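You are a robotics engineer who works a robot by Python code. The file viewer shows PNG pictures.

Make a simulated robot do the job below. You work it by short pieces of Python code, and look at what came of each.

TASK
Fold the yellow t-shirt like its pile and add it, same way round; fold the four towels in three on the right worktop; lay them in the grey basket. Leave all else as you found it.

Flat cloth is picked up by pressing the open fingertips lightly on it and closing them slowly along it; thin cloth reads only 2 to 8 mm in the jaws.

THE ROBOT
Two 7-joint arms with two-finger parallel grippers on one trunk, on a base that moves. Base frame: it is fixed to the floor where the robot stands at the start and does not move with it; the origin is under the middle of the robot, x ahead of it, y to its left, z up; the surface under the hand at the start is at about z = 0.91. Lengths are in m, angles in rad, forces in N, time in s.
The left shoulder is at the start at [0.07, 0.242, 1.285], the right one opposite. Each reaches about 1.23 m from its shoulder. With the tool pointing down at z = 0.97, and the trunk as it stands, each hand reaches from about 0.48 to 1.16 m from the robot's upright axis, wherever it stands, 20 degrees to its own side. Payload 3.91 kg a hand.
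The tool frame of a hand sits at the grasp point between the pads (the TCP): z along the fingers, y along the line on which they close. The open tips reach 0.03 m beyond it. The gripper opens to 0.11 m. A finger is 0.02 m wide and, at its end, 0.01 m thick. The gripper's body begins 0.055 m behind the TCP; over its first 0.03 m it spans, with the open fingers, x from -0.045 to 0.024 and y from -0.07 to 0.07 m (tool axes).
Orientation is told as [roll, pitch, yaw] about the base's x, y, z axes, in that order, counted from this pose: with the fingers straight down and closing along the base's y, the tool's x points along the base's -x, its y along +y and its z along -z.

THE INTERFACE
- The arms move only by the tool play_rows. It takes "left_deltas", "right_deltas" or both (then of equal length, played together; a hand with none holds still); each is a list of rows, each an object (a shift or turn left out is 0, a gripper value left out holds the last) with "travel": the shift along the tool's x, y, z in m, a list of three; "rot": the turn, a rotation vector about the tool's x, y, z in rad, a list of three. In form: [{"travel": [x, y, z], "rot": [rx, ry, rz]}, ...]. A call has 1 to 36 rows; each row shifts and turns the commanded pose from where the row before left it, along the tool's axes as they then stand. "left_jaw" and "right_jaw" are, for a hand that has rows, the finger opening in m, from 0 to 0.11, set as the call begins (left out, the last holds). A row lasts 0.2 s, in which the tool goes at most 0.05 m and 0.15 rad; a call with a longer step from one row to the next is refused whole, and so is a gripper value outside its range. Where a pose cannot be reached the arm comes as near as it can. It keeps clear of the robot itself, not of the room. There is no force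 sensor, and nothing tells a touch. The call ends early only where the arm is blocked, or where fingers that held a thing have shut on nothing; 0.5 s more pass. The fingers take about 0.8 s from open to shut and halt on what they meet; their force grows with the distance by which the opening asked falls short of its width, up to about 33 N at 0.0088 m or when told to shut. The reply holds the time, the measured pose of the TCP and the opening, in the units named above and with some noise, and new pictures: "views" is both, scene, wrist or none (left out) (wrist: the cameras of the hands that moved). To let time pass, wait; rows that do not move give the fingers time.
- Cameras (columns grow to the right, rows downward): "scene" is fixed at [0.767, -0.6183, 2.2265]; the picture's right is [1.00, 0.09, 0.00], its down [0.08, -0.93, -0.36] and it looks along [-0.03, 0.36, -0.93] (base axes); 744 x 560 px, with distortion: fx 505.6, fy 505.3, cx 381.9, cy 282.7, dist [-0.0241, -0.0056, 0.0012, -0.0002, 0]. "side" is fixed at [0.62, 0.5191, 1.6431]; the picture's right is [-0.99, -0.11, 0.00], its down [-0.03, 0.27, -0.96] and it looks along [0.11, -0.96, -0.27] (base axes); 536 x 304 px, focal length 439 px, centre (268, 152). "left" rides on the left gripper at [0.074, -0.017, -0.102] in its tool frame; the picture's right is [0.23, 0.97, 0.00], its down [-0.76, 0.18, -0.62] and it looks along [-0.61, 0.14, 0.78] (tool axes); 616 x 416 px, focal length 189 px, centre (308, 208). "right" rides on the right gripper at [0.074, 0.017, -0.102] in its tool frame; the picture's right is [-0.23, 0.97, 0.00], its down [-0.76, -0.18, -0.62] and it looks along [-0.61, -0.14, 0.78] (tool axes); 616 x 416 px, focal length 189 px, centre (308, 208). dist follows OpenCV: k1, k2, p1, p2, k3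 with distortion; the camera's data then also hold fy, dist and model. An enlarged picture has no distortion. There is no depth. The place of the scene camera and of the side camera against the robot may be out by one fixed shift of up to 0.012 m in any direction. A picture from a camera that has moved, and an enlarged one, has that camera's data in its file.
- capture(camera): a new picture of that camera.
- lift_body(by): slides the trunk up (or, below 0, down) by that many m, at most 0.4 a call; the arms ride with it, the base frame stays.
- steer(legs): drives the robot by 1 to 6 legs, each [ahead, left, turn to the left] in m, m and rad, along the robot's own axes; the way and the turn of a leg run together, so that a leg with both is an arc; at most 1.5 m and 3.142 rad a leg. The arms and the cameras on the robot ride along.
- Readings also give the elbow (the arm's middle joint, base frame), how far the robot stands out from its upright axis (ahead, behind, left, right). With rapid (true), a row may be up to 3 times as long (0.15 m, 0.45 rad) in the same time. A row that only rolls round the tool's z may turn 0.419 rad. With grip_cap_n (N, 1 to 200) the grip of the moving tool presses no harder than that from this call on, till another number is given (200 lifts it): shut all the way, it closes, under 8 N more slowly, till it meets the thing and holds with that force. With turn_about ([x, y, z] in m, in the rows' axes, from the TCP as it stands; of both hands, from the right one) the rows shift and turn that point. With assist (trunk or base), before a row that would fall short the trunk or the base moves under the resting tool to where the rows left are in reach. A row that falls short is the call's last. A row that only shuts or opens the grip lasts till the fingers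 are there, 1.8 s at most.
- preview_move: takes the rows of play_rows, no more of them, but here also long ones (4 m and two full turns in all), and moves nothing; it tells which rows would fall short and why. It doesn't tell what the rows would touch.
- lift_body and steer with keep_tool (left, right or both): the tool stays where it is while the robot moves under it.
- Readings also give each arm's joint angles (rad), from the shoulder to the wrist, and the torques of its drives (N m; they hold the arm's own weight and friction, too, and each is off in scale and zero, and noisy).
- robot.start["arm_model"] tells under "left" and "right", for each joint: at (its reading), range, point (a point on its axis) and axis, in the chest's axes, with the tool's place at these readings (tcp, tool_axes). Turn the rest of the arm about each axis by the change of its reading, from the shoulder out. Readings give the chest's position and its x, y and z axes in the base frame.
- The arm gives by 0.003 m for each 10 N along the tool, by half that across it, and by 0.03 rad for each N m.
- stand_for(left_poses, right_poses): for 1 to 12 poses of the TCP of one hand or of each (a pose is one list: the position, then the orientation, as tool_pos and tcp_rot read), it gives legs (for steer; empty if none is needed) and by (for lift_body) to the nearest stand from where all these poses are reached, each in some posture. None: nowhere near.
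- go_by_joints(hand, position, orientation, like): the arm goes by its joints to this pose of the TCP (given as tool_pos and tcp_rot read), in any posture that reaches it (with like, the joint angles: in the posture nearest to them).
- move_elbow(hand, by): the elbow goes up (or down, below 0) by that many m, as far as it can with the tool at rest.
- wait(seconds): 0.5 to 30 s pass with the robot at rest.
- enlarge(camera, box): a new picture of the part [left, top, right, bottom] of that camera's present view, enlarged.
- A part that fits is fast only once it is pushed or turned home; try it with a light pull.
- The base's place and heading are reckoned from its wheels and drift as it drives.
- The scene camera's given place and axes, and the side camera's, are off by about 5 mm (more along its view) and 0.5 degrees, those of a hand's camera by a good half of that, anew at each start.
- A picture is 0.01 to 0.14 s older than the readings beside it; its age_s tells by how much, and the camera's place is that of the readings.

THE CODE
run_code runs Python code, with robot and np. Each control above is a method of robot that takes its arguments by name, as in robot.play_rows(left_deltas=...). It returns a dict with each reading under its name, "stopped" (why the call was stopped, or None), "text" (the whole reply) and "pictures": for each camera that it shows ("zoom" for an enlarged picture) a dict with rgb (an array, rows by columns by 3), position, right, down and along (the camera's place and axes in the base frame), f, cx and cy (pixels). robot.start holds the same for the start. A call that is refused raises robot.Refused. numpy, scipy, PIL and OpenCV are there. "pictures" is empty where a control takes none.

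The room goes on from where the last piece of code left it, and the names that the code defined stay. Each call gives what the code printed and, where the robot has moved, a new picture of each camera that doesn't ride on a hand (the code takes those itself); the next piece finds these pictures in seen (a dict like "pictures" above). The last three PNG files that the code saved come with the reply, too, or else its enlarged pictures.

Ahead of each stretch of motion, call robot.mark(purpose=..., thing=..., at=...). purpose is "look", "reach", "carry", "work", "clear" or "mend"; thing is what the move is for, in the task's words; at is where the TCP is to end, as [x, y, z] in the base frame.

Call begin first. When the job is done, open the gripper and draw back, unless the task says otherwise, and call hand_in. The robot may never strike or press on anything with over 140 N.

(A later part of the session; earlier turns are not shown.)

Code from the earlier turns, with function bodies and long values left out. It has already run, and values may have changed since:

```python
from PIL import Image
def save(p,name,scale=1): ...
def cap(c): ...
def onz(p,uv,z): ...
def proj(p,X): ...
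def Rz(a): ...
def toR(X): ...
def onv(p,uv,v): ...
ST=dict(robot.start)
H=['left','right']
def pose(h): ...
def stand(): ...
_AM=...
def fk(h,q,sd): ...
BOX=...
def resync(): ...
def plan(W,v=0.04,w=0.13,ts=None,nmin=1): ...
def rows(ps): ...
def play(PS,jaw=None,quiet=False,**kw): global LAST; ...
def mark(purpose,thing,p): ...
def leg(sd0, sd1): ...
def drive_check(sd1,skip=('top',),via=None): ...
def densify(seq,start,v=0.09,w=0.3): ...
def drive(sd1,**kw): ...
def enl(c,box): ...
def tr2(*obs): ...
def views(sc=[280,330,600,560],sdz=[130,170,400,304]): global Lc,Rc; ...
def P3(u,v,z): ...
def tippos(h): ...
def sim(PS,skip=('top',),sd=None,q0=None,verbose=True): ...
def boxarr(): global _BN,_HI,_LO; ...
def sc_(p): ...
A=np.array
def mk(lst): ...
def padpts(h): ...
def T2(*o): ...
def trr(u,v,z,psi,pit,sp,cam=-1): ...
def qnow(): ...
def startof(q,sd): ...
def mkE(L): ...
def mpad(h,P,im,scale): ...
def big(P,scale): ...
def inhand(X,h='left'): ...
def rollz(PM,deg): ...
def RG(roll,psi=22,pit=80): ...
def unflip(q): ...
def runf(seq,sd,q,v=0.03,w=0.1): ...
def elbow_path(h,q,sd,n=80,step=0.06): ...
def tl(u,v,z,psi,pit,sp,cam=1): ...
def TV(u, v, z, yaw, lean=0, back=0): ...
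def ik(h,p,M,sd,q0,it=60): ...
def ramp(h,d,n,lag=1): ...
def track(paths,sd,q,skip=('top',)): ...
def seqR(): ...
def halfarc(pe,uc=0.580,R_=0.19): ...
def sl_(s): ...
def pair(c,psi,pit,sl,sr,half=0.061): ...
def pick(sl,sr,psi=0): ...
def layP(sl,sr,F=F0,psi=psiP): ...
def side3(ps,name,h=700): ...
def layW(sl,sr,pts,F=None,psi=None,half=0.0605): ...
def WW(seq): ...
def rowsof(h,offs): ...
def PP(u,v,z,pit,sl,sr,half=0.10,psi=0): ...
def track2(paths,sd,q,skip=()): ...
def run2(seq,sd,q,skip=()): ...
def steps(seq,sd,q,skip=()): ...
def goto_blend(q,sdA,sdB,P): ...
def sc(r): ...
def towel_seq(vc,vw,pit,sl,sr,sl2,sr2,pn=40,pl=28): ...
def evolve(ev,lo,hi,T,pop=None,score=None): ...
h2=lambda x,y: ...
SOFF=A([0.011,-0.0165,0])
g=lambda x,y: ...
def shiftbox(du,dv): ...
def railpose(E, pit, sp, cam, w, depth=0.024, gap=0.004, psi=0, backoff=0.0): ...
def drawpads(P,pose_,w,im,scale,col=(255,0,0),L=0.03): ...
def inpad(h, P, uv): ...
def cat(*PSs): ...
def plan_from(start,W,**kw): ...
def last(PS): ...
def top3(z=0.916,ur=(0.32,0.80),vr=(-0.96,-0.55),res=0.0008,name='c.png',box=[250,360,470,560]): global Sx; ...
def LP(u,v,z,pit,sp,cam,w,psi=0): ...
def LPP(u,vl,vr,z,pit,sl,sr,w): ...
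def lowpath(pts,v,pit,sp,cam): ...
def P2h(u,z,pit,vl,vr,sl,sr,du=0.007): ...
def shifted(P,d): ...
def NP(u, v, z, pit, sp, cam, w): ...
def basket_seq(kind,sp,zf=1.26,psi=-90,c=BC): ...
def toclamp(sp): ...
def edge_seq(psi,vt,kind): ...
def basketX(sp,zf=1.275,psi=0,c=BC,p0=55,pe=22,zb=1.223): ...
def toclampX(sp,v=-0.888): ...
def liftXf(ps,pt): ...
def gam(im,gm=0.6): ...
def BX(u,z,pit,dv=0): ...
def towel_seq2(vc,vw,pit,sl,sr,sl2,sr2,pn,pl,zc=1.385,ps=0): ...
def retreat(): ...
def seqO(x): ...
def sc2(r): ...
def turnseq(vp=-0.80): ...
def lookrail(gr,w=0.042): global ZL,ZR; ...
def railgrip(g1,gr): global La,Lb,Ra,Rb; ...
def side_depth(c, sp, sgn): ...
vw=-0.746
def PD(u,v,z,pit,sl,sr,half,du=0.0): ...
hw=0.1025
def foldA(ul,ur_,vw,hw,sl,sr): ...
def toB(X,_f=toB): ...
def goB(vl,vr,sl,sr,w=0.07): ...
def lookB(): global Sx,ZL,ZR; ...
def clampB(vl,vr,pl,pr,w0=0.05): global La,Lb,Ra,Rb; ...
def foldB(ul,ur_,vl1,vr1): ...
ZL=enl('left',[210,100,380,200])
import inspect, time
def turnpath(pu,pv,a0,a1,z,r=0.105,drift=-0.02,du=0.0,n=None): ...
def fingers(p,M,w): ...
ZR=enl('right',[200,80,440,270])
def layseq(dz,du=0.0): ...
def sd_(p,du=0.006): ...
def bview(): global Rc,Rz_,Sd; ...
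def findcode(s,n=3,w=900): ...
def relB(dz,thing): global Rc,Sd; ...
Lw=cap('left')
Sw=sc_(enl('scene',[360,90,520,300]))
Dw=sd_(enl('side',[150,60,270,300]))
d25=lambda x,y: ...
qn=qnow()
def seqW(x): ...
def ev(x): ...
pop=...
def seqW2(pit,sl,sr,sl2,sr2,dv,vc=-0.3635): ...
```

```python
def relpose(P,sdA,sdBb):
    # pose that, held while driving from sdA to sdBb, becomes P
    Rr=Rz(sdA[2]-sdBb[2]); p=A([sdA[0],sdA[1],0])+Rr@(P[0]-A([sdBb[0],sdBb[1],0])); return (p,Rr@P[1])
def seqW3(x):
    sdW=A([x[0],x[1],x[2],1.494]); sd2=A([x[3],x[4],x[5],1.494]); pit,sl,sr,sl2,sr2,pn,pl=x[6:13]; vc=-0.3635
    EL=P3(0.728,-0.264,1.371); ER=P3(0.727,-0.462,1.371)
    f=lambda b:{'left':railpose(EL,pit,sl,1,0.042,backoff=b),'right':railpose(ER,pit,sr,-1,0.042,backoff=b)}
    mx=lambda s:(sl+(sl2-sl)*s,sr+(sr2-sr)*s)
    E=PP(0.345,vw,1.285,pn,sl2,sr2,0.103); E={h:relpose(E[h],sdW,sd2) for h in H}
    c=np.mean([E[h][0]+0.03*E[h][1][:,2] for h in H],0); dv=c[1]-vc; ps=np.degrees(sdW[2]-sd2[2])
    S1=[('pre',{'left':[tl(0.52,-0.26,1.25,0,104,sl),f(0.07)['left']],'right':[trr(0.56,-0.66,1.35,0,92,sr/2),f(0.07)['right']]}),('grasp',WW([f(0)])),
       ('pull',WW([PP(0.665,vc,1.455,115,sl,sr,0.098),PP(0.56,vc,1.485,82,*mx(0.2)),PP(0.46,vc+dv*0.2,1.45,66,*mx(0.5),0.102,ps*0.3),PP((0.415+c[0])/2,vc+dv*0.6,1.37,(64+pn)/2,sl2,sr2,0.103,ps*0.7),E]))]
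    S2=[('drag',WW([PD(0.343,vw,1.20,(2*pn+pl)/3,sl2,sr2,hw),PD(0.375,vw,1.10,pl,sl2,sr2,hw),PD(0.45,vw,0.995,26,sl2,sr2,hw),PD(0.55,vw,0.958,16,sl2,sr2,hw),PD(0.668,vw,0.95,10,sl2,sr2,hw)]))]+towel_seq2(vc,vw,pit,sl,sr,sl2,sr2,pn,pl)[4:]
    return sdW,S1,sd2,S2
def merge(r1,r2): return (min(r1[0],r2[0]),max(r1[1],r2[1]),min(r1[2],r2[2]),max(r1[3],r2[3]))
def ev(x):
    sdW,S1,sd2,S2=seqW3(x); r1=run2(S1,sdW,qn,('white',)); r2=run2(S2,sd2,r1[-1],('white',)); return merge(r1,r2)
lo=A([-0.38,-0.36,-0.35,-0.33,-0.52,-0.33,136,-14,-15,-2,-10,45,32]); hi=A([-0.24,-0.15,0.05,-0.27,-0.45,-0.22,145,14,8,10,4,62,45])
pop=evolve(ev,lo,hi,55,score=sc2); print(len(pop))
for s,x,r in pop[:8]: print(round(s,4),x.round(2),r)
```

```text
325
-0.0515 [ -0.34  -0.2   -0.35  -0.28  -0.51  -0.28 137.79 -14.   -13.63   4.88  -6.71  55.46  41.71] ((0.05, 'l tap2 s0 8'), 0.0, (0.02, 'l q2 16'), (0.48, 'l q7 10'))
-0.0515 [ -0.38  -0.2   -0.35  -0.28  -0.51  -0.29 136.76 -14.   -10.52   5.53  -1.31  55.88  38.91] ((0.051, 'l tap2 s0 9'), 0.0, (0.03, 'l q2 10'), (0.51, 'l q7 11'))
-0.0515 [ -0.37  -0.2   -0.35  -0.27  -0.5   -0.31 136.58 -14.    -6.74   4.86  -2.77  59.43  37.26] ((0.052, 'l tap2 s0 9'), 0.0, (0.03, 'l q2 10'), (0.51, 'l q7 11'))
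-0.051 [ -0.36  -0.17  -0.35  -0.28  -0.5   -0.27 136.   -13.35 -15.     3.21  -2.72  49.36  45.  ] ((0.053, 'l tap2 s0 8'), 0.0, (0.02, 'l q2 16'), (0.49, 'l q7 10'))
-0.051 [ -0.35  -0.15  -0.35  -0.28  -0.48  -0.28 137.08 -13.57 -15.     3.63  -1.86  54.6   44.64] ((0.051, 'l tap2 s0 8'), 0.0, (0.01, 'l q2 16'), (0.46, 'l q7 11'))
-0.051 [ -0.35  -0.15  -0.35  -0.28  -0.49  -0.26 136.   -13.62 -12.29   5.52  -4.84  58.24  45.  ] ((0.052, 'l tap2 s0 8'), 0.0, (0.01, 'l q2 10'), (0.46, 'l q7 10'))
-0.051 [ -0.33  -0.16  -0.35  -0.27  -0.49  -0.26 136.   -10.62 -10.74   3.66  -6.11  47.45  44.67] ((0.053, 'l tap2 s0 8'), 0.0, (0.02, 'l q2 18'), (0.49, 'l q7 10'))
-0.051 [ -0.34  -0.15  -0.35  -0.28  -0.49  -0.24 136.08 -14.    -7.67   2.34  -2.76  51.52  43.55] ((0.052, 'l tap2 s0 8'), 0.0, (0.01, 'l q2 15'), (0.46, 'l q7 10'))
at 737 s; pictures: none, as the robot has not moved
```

```python
def trace(seq,sd,q,hs=H,skip=('white',)):
    q={h:np.array(q[h]) for h in H}
    for i,d in enumerate(densify(seq,startof(q,sd))):
        s='%2d'%i
        for h in hs:
            if h in d:
                q[h],e=ik(h,*d[h],sd,q[h],12); s+=' %s %s e%s'%((d[h][0]+0.03*d[h][1][:,2]).round(2),q[h].round(2),fk(h,q[h],sd)[2][3].round(2))
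        print(s)
    return q
x=A([-0.30,-0.21,-0.29,-0.30,-0.485,-0.29,143,2,-10,5,-7,56,40])
sdW,S1,sd2,S2=seqW3(x); q=trace(S1,sdW,qn,['left']); print(); trace(S1,sdW,qn,['right'])
print(_AM['left']['rg'],_AM['right']['rg'])
```

```text
0 [ 0.44 -0.17  1.16] [ 0.03  0.42 -0.39  2.28 -0.53 -1.2  -0.72] e[-0.05  0.19  0.99]
 1 [ 0.46 -0.21  1.18] [ 0.09  0.37 -0.45  2.23 -0.69 -1.11 -0.68] e[-0.03  0.15  0.99]
 2 [ 0.49 -0.24  1.22] [ 0.15  0.32 -0.48  2.14 -0.87 -0.99 -0.59] e[-0.01  0.12  0.99]
 3 [ 0.52 -0.26  1.25] [ 0.21  0.3  -0.47  2.06 -1.05 -0.87 -0.46] e[0.02 0.1  0.99]
 4 [ 0.56 -0.26  1.28] [ 0.27  0.29 -0.44  1.93 -1.35 -0.73 -0.2 ] e[0.05 0.09 1.  ]
 5 [ 0.61 -0.26  1.31] [ 0.38  0.31 -0.46  1.76 -1.71 -0.73  0.17] e[0.1  0.08 1.02]
 6 [ 0.66 -0.26  1.33] [ 0.51  0.35 -0.52  1.58 -1.92 -0.82  0.43] e[0.16 0.08 1.06]
 7 [ 0.69 -0.26  1.34] [ 0.59  0.36 -0.56  1.48 -2.01 -0.9   0.55] e[0.19 0.08 1.08]
 8 [ 0.73 -0.26  1.4 ] [ 0.68  0.35 -0.54  1.42 -1.98 -0.84  0.55] e[0.23 0.06 1.11]
 9 [ 0.71 -0.27  1.42] [ 0.61  0.29 -0.42  1.57 -1.79 -0.65  0.29] e[0.2  0.04 1.08]
10 [ 0.68 -0.27  1.45] [ 0.53  0.13 -0.24  1.78 -1.17 -0.49 -0.47] e[ 0.15 -0.03  1.05]
11 [ 0.64 -0.27  1.47] [ 0.57  0.2  -0.32  1.97 -0.63 -0.89 -0.9 ] e[0.18 0.   1.06]
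12 [ 0.58 -0.26  1.49] [ 0.64  0.17 -0.32  2.11 -0.4  -1.31 -1.1 ] e[ 0.2  -0.02  1.08]
13 [ 0.51 -0.27  1.47] [ 0.65  0.09 -0.33  2.24 -0.34 -1.67 -1.19] e[ 0.2  -0.06  1.08]
14 [ 0.43 -0.29  1.43] [ 0.6   0.02 -0.39  2.33 -0.38 -1.89 -1.2 ] e[ 0.16 -0.1   1.07]
15 [ 0.38 -0.33  1.37] [ 0.48 -0.02 -0.49  2.37 -0.44 -1.91 -1.14] e[ 0.11 -0.1   1.03]
16 [ 0.35 -0.35  1.32] [ 0.4  -0.03 -0.57  2.35 -0.5  -1.88 -1.08] e[ 0.06 -0.1   1.01]
17 [ 0.34 -0.37  1.28] [ 0.35 -0.03 -0.6   2.33 -0.52 -1.84 -1.04] e[ 0.04 -0.09  1.  ]

 0 [ 0.57 -0.89  1.42] [ 1.13  0.77 -0.67  1.5   0.91 -1.31 -1.38] e[-0.03 -0.91  1.34]
 1 [ 0.56 -0.82  1.39] [ 0.96  0.78 -0.64  1.69  0.8  -1.06 -1.25] e[-0.07 -0.91  1.29]
 2 [ 0.56 -0.74  1.36] [ 0.79  0.73 -0.59  1.81  0.55 -0.79 -1.11] e[-0.09 -0.88  1.22]
 3 [ 0.56 -0.66  1.35] [ 0.63  0.6  -0.53  1.85  0.27 -0.53 -1.02] e[-0.09 -0.83  1.14]
 4 [ 0.58 -0.6   1.35] [ 0.52  0.38 -0.44  1.79 -0.04 -0.24 -1.03] e[-0.08 -0.72  1.07]
 5 [ 0.62 -0.53  1.34] [ 0.51  0.11 -0.33  1.58 -0.23  0.16 -1.12] e[-0.03 -0.59  1.04]
 6 [ 0.66 -0.49  1.34] [ 0.58 -0.06 -0.25  1.34 -0.28  0.51 -1.23] e[ 0.03 -0.51  1.06]
 7 [ 0.69 -0.47  1.35] [ 0.64 -0.13 -0.21  1.17 -0.28  0.71 -1.3 ] e[ 0.06 -0.49  1.09]
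 8 [ 0.73 -0.46  1.4 ] [ 0.75 -0.16 -0.21  1.09 -0.28  0.68 -1.31] e[ 0.11 -0.48  1.13]
 9 [ 0.71 -0.46  1.42] [ 0.7  -0.11 -0.27  1.27 -0.3   0.41 -1.21] e[ 0.08 -0.51  1.11]
10 [ 0.68 -0.46  1.45] [ 0.7   0.06 -0.43  1.53 -0.27 -0.03 -1.04] e[ 0.06 -0.58  1.1 ]
11 [ 0.64 -0.46  1.47] [ 0.8   0.28 -0.63  1.75 -0.05 -0.49 -0.94] e[ 0.05 -0.7   1.15]
12 [ 0.58 -0.46  1.49] [ 0.91  0.4  -0.71  1.92  0.23 -0.89 -0.94] e[ 0.05 -0.76  1.2 ]
13 [ 0.51 -0.47  1.47] [ 0.94  0.49 -0.71  2.07  0.44 -1.2  -0.91] e[ 0.04 -0.8   1.23]
14 [ 0.43 -0.5   1.43] [ 0.89  0.59 -0.68  2.21  0.57 -1.36 -0.87] e[-0.01 -0.84  1.22]
15 [ 0.38 -0.53  1.37] [ 0.76  0.71 -0.65  2.31  0.6  -1.35 -0.85] e[-0.09 -0.87  1.21]
16 [ 0.35 -0.56  1.32] [ 0.65  0.8  -0.63  2.33  0.61 -1.27 -0.86] e[-0.15 -0.89  1.2 ]
17 [ 0.34 -0.57  1.28] [ 0.6   0.84 -0.62  2.32  0.61 -1.22 -0.87] e[-0.18 -0.9   1.2 ]
[[-1.1519  2.9671]
 [-0.17    2.5656]
 [-2.5656  2.5656]
 [ 0.0349  2.5133]
 [-2.8623  2.8623]
 [-2.0071  2.0071]
 [-3.002   3.002 ]] [[-1.1519  2.9671]
 [-0.2326  2.5656]
 [-2.5656  2.5656]
 [ 0.0349  2.5133]
 [-2.8623  2.8623]
 [-2.0071  2.0071]
 [-3.002   3.002 ]]
at 737 s; pictures: none, as the robot has not moved
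```

```python
for x in ([-0.30,-0.21,-0.29,-0.30,-0.485,-0.29,143,2,-10,5,-7,56,40],[-0.30,-0.21,-0.22,-0.30,-0.485,-0.29,141,2,-10,5,-7,56,40],[-0.30,-0.18,-0.25,-0.30,-0.485,-0.29,141,-3,-10,5,-7,56,40],[-0.29,-0.17,-0.22,-0.30,-0.485,-0.29,141,-3,-10,5,-7,56,40],[-0.29,-0.17,-0.29,-0.30,-0.485,-0.29,141,-3,-10,5,-7,56,40],[-0.28,-0.19,-0.25,-0.30,-0.485,-0.29,141,-5,-10,5,-7,56,40]):
    sdW,S1,sd2,S2=seqW3(A(x)); r1=run2(S1,sdW,qn,('white',)); r2=run2(S2,sd2,r1[-1],('white',)); print(x[:3],x[6:9],r1[:-1],r2[:-1])
```

```text
[-0.3, -0.21, -0.29] [143, 2, -10] ((0.046, 'l tap2 s0 8'), 0.0, (0.06, 'r q2 7'), (0.76, 'l q7 10')) ((0.113, 'arms 21'), 0.0, (0.05, 'l q2 20'), (0.48, 'r q5 14'))
[-0.3, -0.21, -0.22] [141, 2, -10] ((0.049, 'l tap2 s0 8'), 0.0, (0.09, 'r q2 8'), (0.76, 'l q7 10')) ((0.113, 'arms 21'), 0.0, (0.04, 'l q2 20'), (0.49, 'r q5 14'))
[-0.3, -0.18, -0.25] [141, -3, -10] ((0.048, 'l tap2 s0 8'), 0.0, (0.03, 'l q2 16'), (0.59, 'l q7 10')) ((0.113, 'arms 21'), 0.0, (0.03, 'l q2 10'), (0.47, 'r q5 14'))
[-0.29, -0.17, -0.22] [141, -3, -10] ((0.048, 'l tap2 s0 8'), 0.0, (0.01, 'l q2 15'), (0.56, 'l q7 10')) ((0.113, 'arms 21'), 0.0, (0.03, 'l q2 10'), (0.47, 'r q5 14'))
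[-0.29, -0.17, -0.29] [141, -3, -10] ((0.048, 'l tap2 s0 8'), 0.0, (0.04, 'l q2 16'), (0.57, 'l q7 10')) ((0.113, 'arms 21'), 0.0, (0.02, 'l q2 18'), (0.45, 'r q5 14'))
[-0.28, -0.19, -0.25] [141, -5, -10] ((0.048, 'l tap2 s0 8'), 0.0, (0.02, 'l q2 16'), (0.55, 'l q7 10')) ((0.113, 'arms 21'), 0.0, (0.03, 'l q2 10'), (0.48, 'r q5 14'))
at 737 s; pictures: none, as the robot has not moved
```

```python
sdW=A([-0.30,-0.21,-0.25,1.494]); drive_check(sdW)
sdm=A([-0.24,-0.40,-0.30,1.494]); drive_check(sdm)
print(leg(stand(),sdW))
```

```text
[(('right', 'rail'), 0.04), (('right', 'brk'), 0.059), (('right', 'wallR'), 0.083), (('right', 'green'), 0.113), (('right', 'grail'), 0.12)]
[(('right', 'rail'), 0.066), (('right', 'wallR'), 0.083), (('right', 'brk'), 0.093), (('right', 'green'), 0.113), (('right', 'grail'), 0.12)]
[-0.23391229099598063, 0.1827212056233932, 0.07032741228718348]
at 737 s; pictures: none, as the robot has not moved
```

```python
sdW=A([-0.305,-0.215,-0.26,1.494]); drive_check(sdW)
mark('reach','white towel',P3(0.73,-0.364,1.39))
r=drive(sdW)
Lc=cap('left'); Rc=cap('right')
Sf=sc_(enl('scene',[200,140,330,260])); im=big(Sf,1.2).copy(); drawpads(Sf,pose('left'),ST['left_grip_width'],im,1.2); Image.fromarray(im).save('d.png')
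Image.fromarray(gam(big(Lc,2))).save('a.png')
```

```text
[(('right', 'rail'), 0.043), (('right', 'brk'), 0.064), (('right', 'wallR'), 0.083), (('right', 'green'), 0.113), (('right', 'grail'), 0.12)]
  left [ 0.3914 -0.1382  1.1513] d [0. 0. 0.] rot err 0.000 w 0.0597 q [ 0.01  0.45 -0.36  2.3  -0.44 -1.25 -0.74] elb [-0.09  0.2   1.  ]
  right [ 0.5632 -0.9197  1.4663] d [0. 0. 0.] rot err 0.000 w 0.1001 q [ 1.24  0.74 -0.71  1.34  0.94 -1.44 -1.47] elb [-0.   -0.91  1.39]
  stand [-0.3109 -0.216  -0.2643  1.4944] t 739.8 stopped None
at 740 s; pictures: scene, side, d.png, a.png
```

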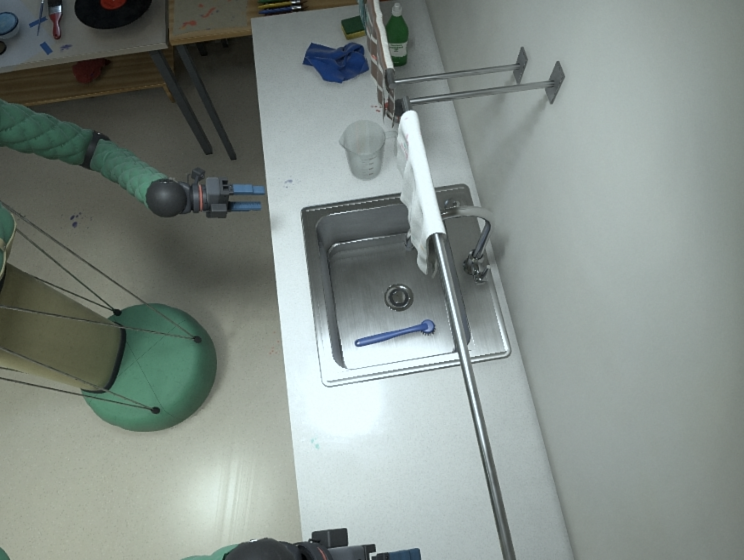

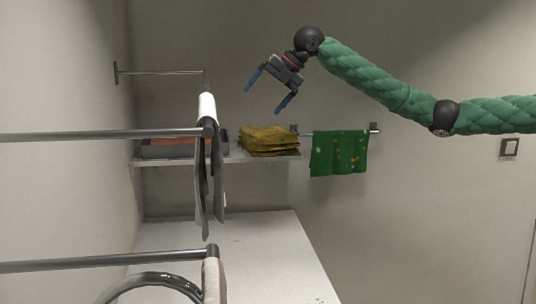

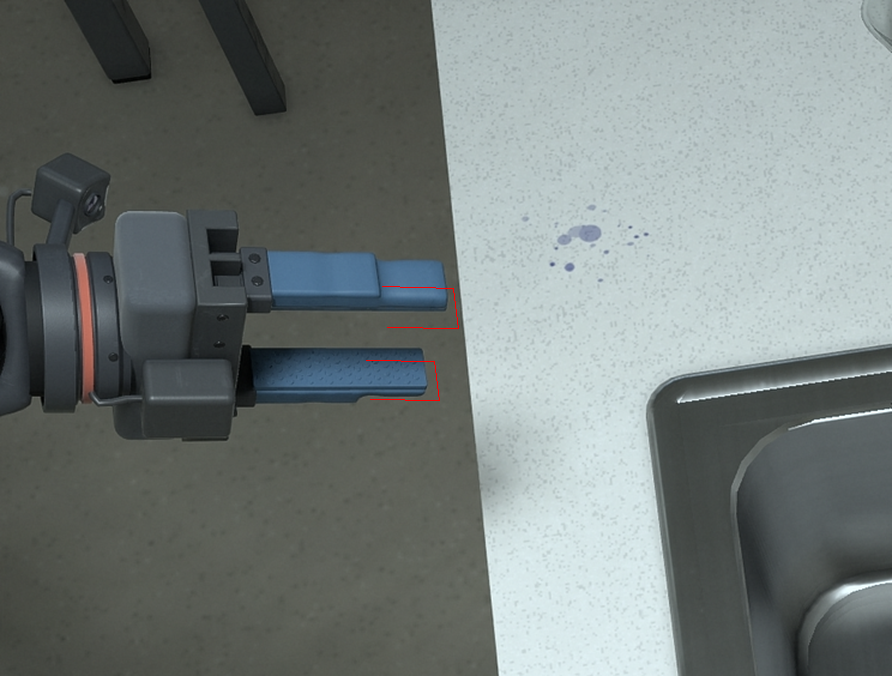

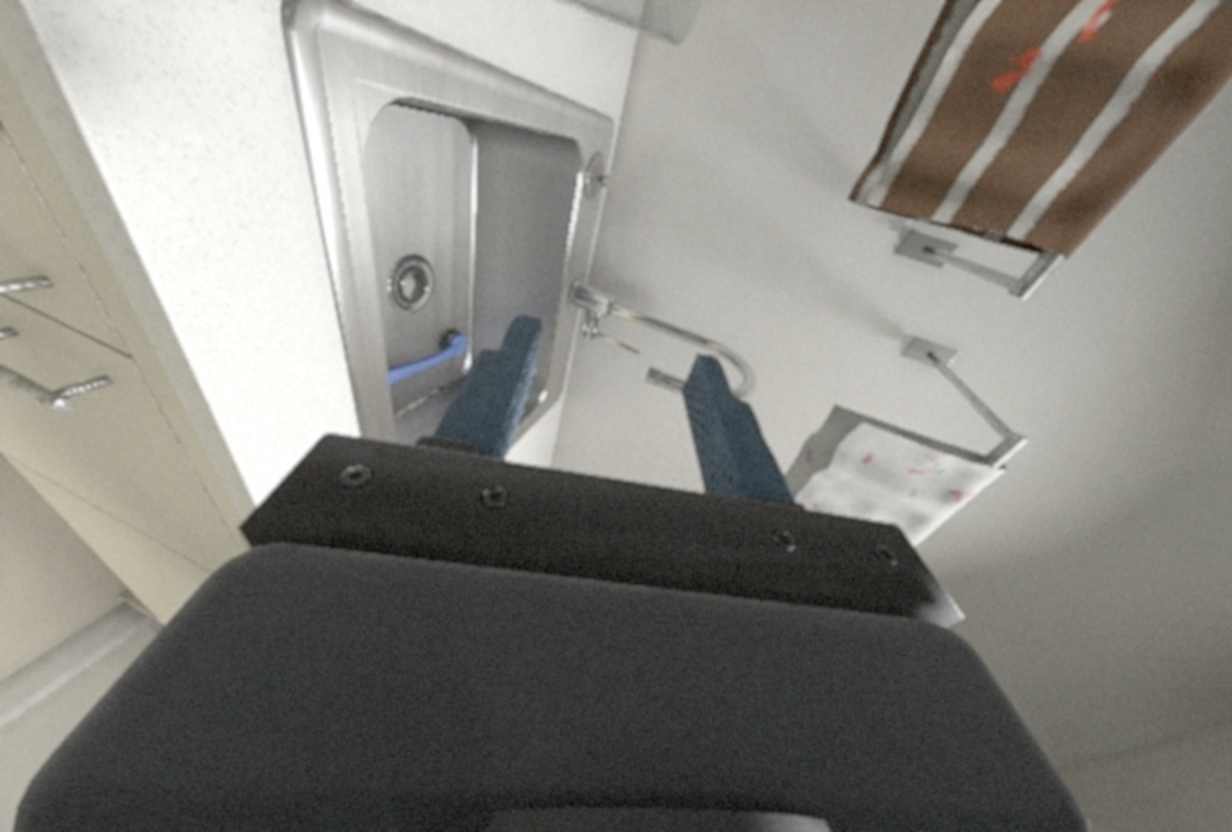

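```python
findcode('shiftbox(',3,900)
print(SOFF)
Sf=sc_(enl('scene',[225,170,285,225])); im=big(Sf,1.5).copy(); drawpads(Sf,pose('left'),ST['left_grip_width'],im,1.5); Image.fromarray(im).save('d.png')
ZLo=enl('left',[380,170,540,290]); save(ZLo,'a.png',2)
```

```text
----- 285
    print(pit,sl); ste
[ 0.011  -0.0165  0.    ]
at 740 s; pictures: d.png, a.png
```

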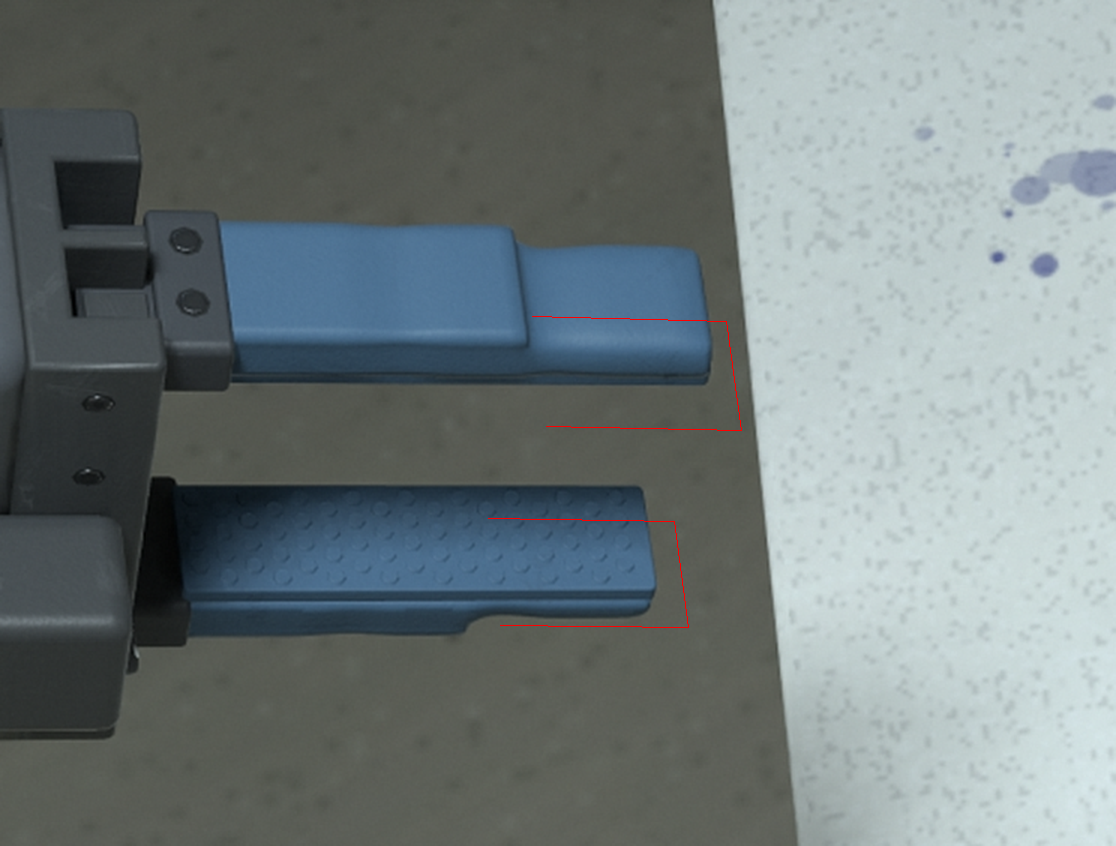

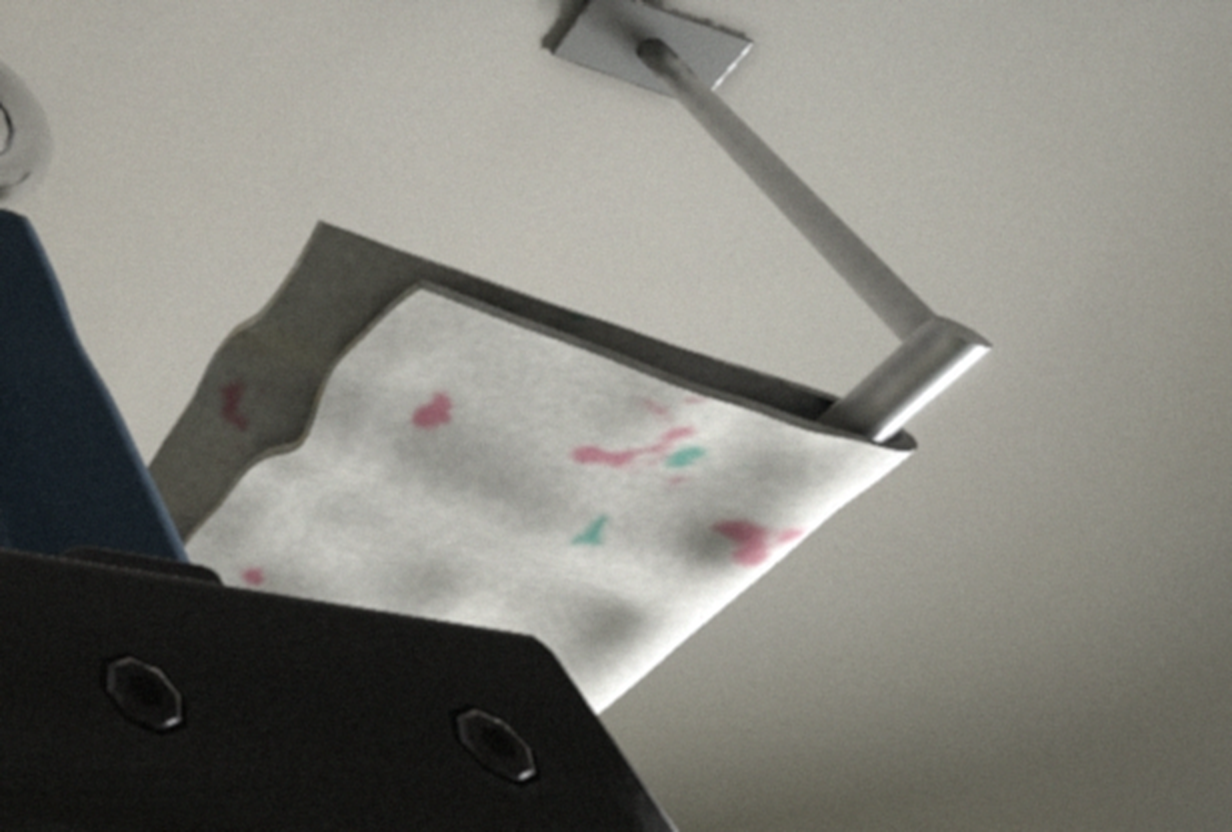

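```python
def drift(P,h,px,scale,sy=None):
    pts=padpts(h); out=[]
    for q_ in px:
        best=min(pts.values(),key=lambda X:np.linalg.norm(proj(P,toB(X))[0]*scale-A(q_)-A([0,0])))
        out.append(best-toR(onz(P,A(q_)/scale,best[2])))
    return A(out)
pts=padpts('left'); low2=sorted(pts.values(),key=lambda X:X[2])[:2]; low2.sort(key=lambda X:-X[1])
dd=np.mean([X-toR(onz(Sf,A(p)/1.5,X[2])) for X,p in zip(low2,((642,487),(655,592)))],0); print(dd)
DR=A([dd[0],dd[1],0]); SOFF=SOFF+DR; shiftbox(*DR[:2]); print(SOFF)
Sw=sc_(enl('scene',[360,90,520,300]))
print('FL',T2((ZLo,h2(420,286)),(Sw,h2(513,415))))
EL=P3(0.728,-0.264,1.371)+DR; ER=P3(0.727,-0.462,1.371)+DR; pitR,slR,srR=142,0,-10
pre={'left':railpose(EL,pitR,slR,1,0.042,backoff=0.07),'right':railpose(ER,pitR,srR,-1,0.042,backoff=0.07)}
W={'left':[tl(0.47,-0.20,1.19,1,85,0),tl(0.56,-0.255,1.26,0,108,0),pre['left']],'right':[trr(0.565,-0.78,1.39,1,66,2),trr(0.585,-0.61,1.345,0,100,-5),pre['right']]}
PS=plan(W,v=0.045,w=0.12); sim(PS)
t=robot.preview_move(**{h+'_deltas':rows(PS[h]) for h in H})['text']; print(t)
if 'every row' in t: play(PS,jaw=0.042)
gr={'left':railpose(EL,pitR,slR,1,0.042,depth=0.025,gap=0.005),'right':railpose(ER,pitR,srR,-1,0.042,depth=0.025,gap=0.005)}
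lookrail(gr)
```

```text
[ 0.0048 -0.0072  0.    ]
[ 0.0158 -0.0237  0.    ]
FL (array([ 0.728, -0.258,  1.375]), array([0.0035, 0.0035]))
 sim left n 18 err 0.000 [ 0.64  0.33 -0.61  1.42 -1.97 -0.93  0.54] elb [0.19 0.06 1.09] (0.21, 'q4', 0) [('tap', (0.059, 18)), ('tap2', (0.086, 18)), ('white', (0.099, 18))]
 sim right n 18 err 0.000 [ 0.66 -0.11 -0.19  1.15 -0.28  0.69 -1.3 ] elb [ 0.06 -0.5   1.09] (0.1, 'q2', 17) [('white', (0.097, 18)), ('tap', (0.13, 18)), ('tap2', (0.147, 18))]
 arms 0.113
every row is in reach
  left [ 0.675  -0.2701  1.3208] d [ 2.5  1.2 -0.8] rot err 0.002 w 0.0417 q [ 0.64  0.34 -0.62  1.43 -1.96 -0.94  0.54] elb [0.18 0.07 1.1 ]
  right [ 0.6737 -0.4846  1.3215] d [ 1.4 -2.1 -1. ] rot err 0.004 w 0.0418 q [ 0.65 -0.09 -0.22  1.18 -0.23  0.67 -1.32] elb [ 0.05 -0.51  1.09]
  stand [-0.3107 -0.2161 -0.2643  1.4943] t 744.6 stopped None
at 745 s; pictures: scene, side, a.png, b.png
```

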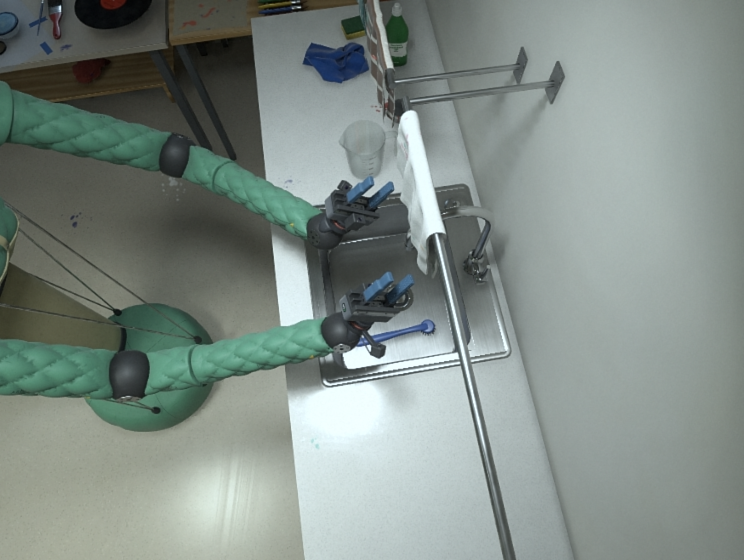

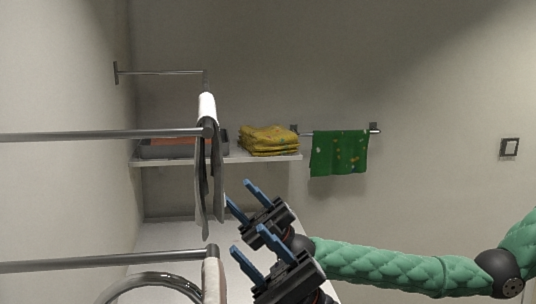

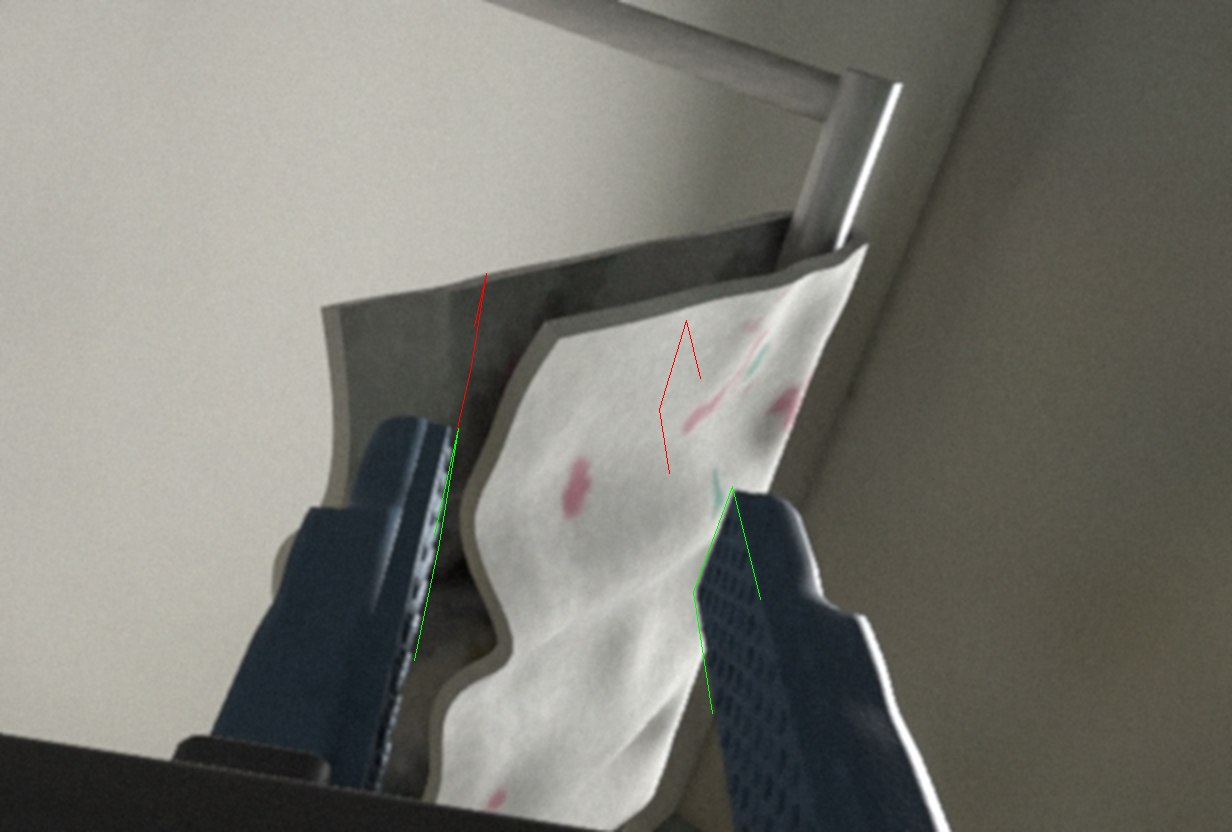

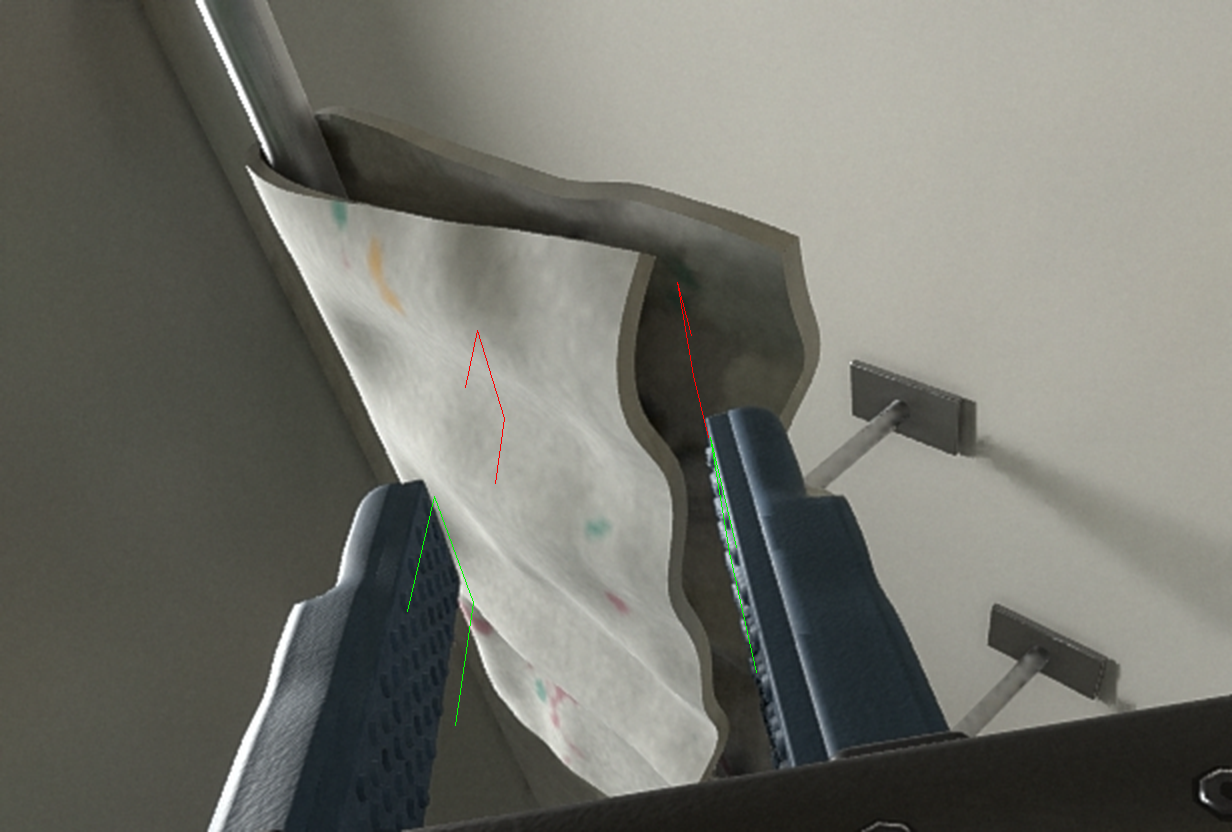

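```python
resync()
FL=tr2((ZL,h2(551,330)),(ZLo,h2(420,286))); FR=tr2((ZR,h2(646,255)),(Sw,h2(668,993)))
print('FL',FL,'BL',T2((ZL,h2(330,307)),(ZLo,h2(320,222))),'FR',FR,'BR',T2((ZR,h2(792,238)),(Sw,h2(703,1008))))
print('edge L',[toR(onz(ZL,h2(*p),FL[0][2])).round(3) for p in ((520,385),(495,440),(470,505))])
print('edge R',[toR(onz(ZR,h2(*p),FR[0][2])).round(3) for p in ((632,310),(627,380),(645,435),(672,475))])
print(EL,ER)
```

```text
FL (array([ 0.7253, -0.259 ,  1.3717]), [0.0012, 0.0012]) BL (array([ 0.751, -0.261,  1.343]), array([0.0012, 0.0012])) FR (array([ 0.7396, -0.4916,  1.3786]), [0.0, 0.0]) BR (array([ 0.754, -0.492,  1.357]), array([0.0007, 0.0007]))
edge L [array([ 0.73 , -0.27 ,  1.372]), array([ 0.733, -0.283,  1.372]), array([ 0.736, -0.3  ,  1.372])]
edge R [array([ 0.734, -0.484,  1.379]), array([ 0.73 , -0.471,  1.379]), array([ 0.731, -0.457,  1.379]), array([ 0.736, -0.444,  1.379])]
[ 0.7328 -0.2712  1.371 ] [ 0.7318 -0.4692  1.371 ]
at 745 s; pictures: none, as the robot has not moved
```

```python
EL=P3(0.732,-0.277,1.372); ER=P3(0.731,-0.473,1.376)
gr={'left':railpose(EL,pitR,slR,1,0.042,depth=0.025,gap=0.005),'right':railpose(ER,pitR,srR,-1,0.042,depth=0.025,gap=0.005)}
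g1={'left':railpose(EL,pitR,slR,1,0.042,depth=0.025,gap=0.005,backoff=0.04),'right':railpose(ER,pitR,srR,-1,0.042,depth=0.025,gap=0.005,backoff=0.04)}
PS=plan(WW([g1,gr]),v=0.02,w=0.1); sim(PS,skip=('top','white'))
t=robot.preview_move(**{h+'_deltas':rows(PS[h]) for h in H})['text']; print(t)
if 'every row' in t:
    railgrip(g1,gr)
for h in H: print(h,tippos(h))
```

```text
sim left n 5 err 0.000 [ 0.74  0.31 -0.6   1.35 -1.93 -0.88  0.54] elb [0.23 0.04 1.13] (0.56, 'q2', 2) [('tap2', (0.047, 5)), ('tap', (0.057, 1)), ('rail2', (0.077, 5))]
 sim right n 5 err 0.000 [ 0.78 -0.12 -0.21  1.07 -0.23  0.66 -1.33] elb [ 0.11 -0.5   1.14] (0.14, 'q2', 0) [('tap2', (0.118, 5)), ('tap', (0.13, 2)), ('rail', (0.16, 5))]
 arms 0.098
every row is in reach
  left [ 0.7154 -0.2766  1.3795] d [-0.9  0.4  1.6] rot err 0.004 w 0.0032 q [ 0.73  0.32 -0.6   1.38 -1.92 -0.87  0.52] elb [0.22 0.05 1.13]
  right [ 0.7145 -0.4728  1.3821] d [-0.9  1.   0.1] rot err 0.004 w 0.0032 q [ 0.76 -0.12 -0.22  1.1  -0.24  0.64 -1.32] elb [ 0.1  -0.5   1.13]
  stand [-0.3107 -0.2161 -0.2643  1.4943] t 748.2 stopped None
left [ 0.7348 -0.277   1.4016]
right [ 0.7335 -0.4687  1.4053]
at 748 s; pictures: scene, side, a.png
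```

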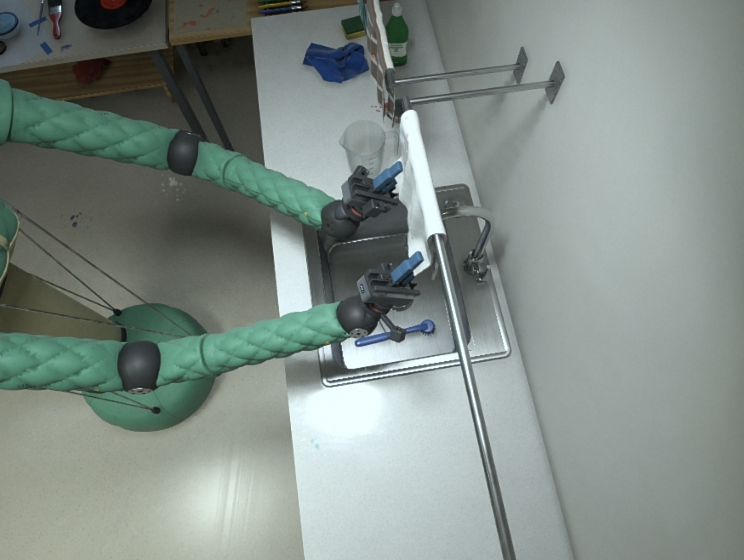

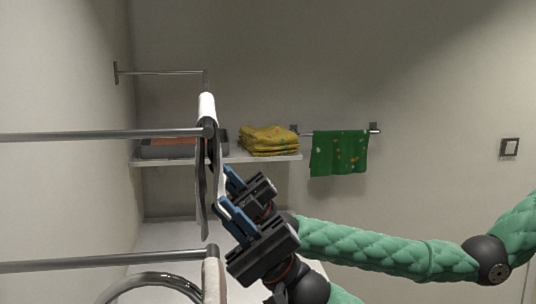

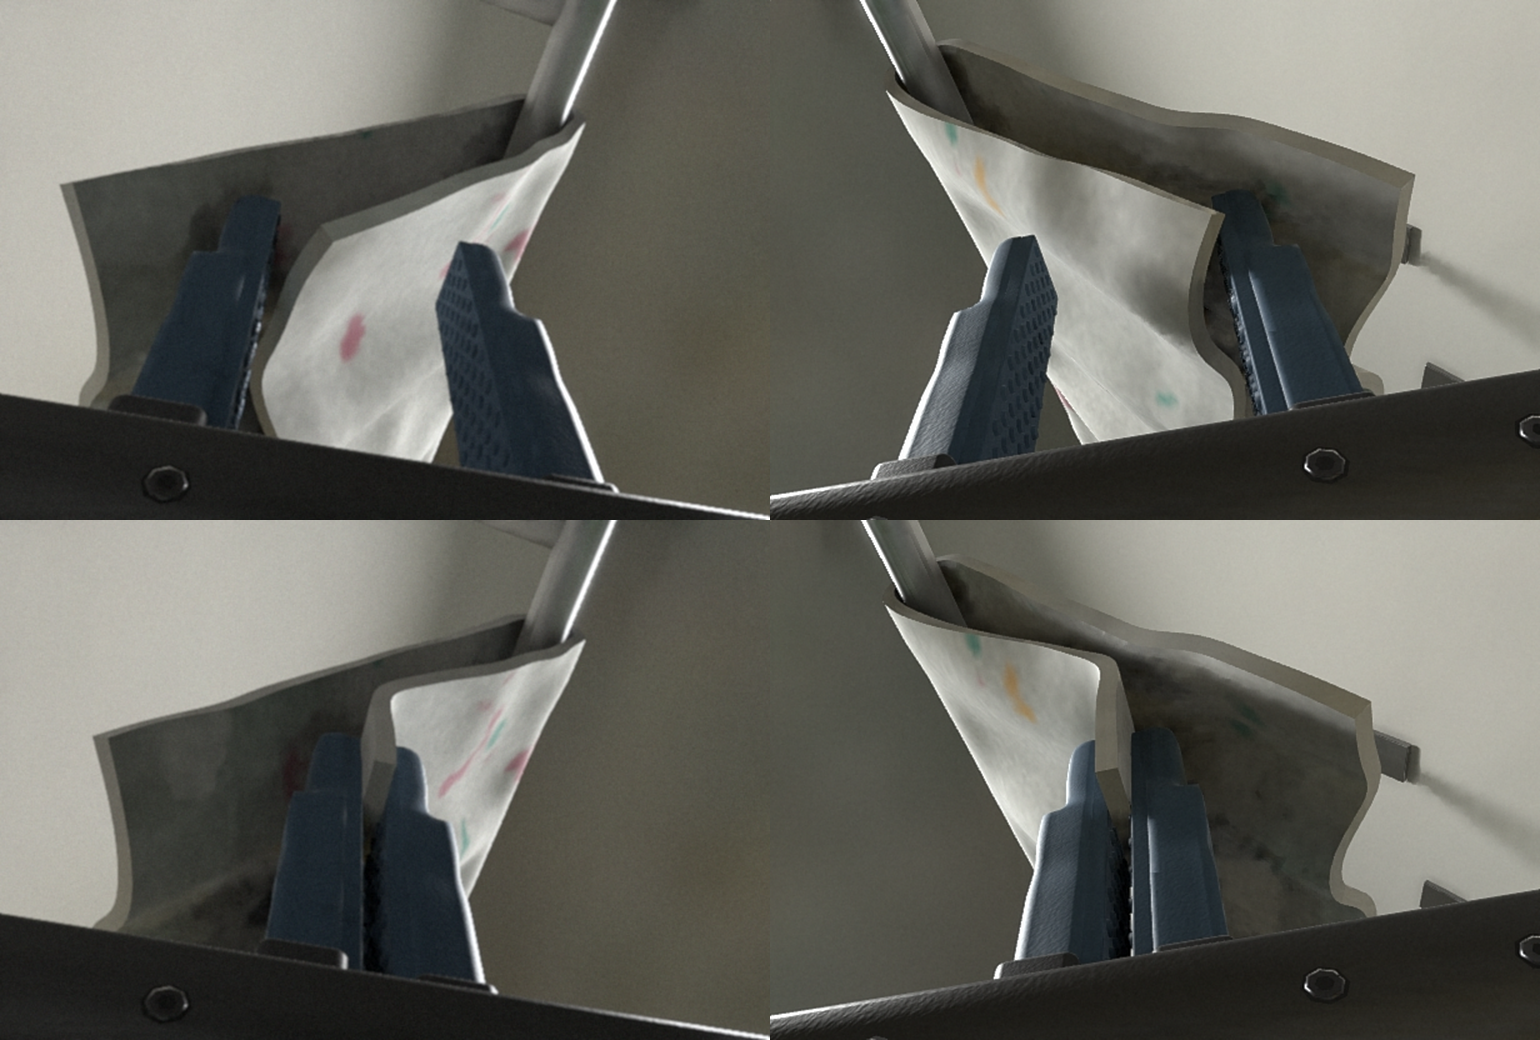

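```python
vc=-0.373; vw=-0.753; sl2,sr2=5,-7; hw=0.1025
sd2=A([-0.295,-0.492,-0.29,1.494]); sd1=stand()
E=PP(0.348,vw,1.285,56,sl2,sr2,0.103); E={h:relpose(E[h],sd1,sd2) for h in H}
c=np.mean([E[h][0]+0.03*E[h][1][:,2] for h in H],0); dv=c[1]-vc; ps=np.degrees(sd1[2]-sd2[2]); print(c,dv,ps)
seq=[PP(0.67,vc,1.455,115,0,-10,0.0965),PP(0.565,vc,1.485,82,1,-9,0.099),PP(0.465,vc+dv*0.2,1.45,66,3,-8,0.102,ps*0.3),PP(0.385,vc+dv*0.6,1.37,60,sl2,sr2,0.103,ps*0.7),E]
PS=plan(WW(seq),v=0.035,w=0.11); sim(PS,skip=('top','white'))
t=robot.preview_move(**{h+'_deltas':rows(PS[h]) for h in H})['text']; print(t)
if 'every row' in t:
    mark('carry','white towel',P3(0.348,vw,1.285)); play(PS)
    views([180,180,460,420],[230,100,470,304])
```

```text
[ 0.3388 -0.4605  1.285 ] -0.08752812776325358 1.4709309251238005
 sim left n 22 err 0.000 [ 0.34 -0.04 -0.59  2.33 -0.53 -1.84 -1.05] elb [ 0.02 -0.1   0.99] (0.13, 'q2', 22) [('tap2', (0.047, 0)), ('tap', (0.074, 0)), ('rail2', (0.077, 0))]
 sim right n 22 err 0.000 [ 0.54  0.79 -0.55  2.33  0.61 -1.26 -0.93] elb [-0.17 -0.88  1.17] (0.17, 'q2', 0) [('tap2', (0.118, 0)), ('tap', (0.134, 0)), ('rail', (0.15, 3))]
 arms 0.098
every row is in reach
  left [ 0.3102 -0.356   1.3044] d [-1.1 -0.4  2.7] rot err 0.006 w 0.003 q [ 0.37  0.   -0.61  2.35 -0.48 -1.87 -1.01] elb [ 0.03 -0.08  1.  ]
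  right [ 0.3157 -0.5669  1.3011] d [-1.1  0.9 -0.6] rot err 0.003 w 0.0032 q [ 0.53  0.75 -0.53  2.33  0.58 -1.3  -0.95] elb [-0.17 -0.87  1.16]
  stand [-0.3108 -0.2161 -0.2643  1.4946] t 753.9 stopped None
at 755 s; pictures: scene, side, a.png, b.png
```

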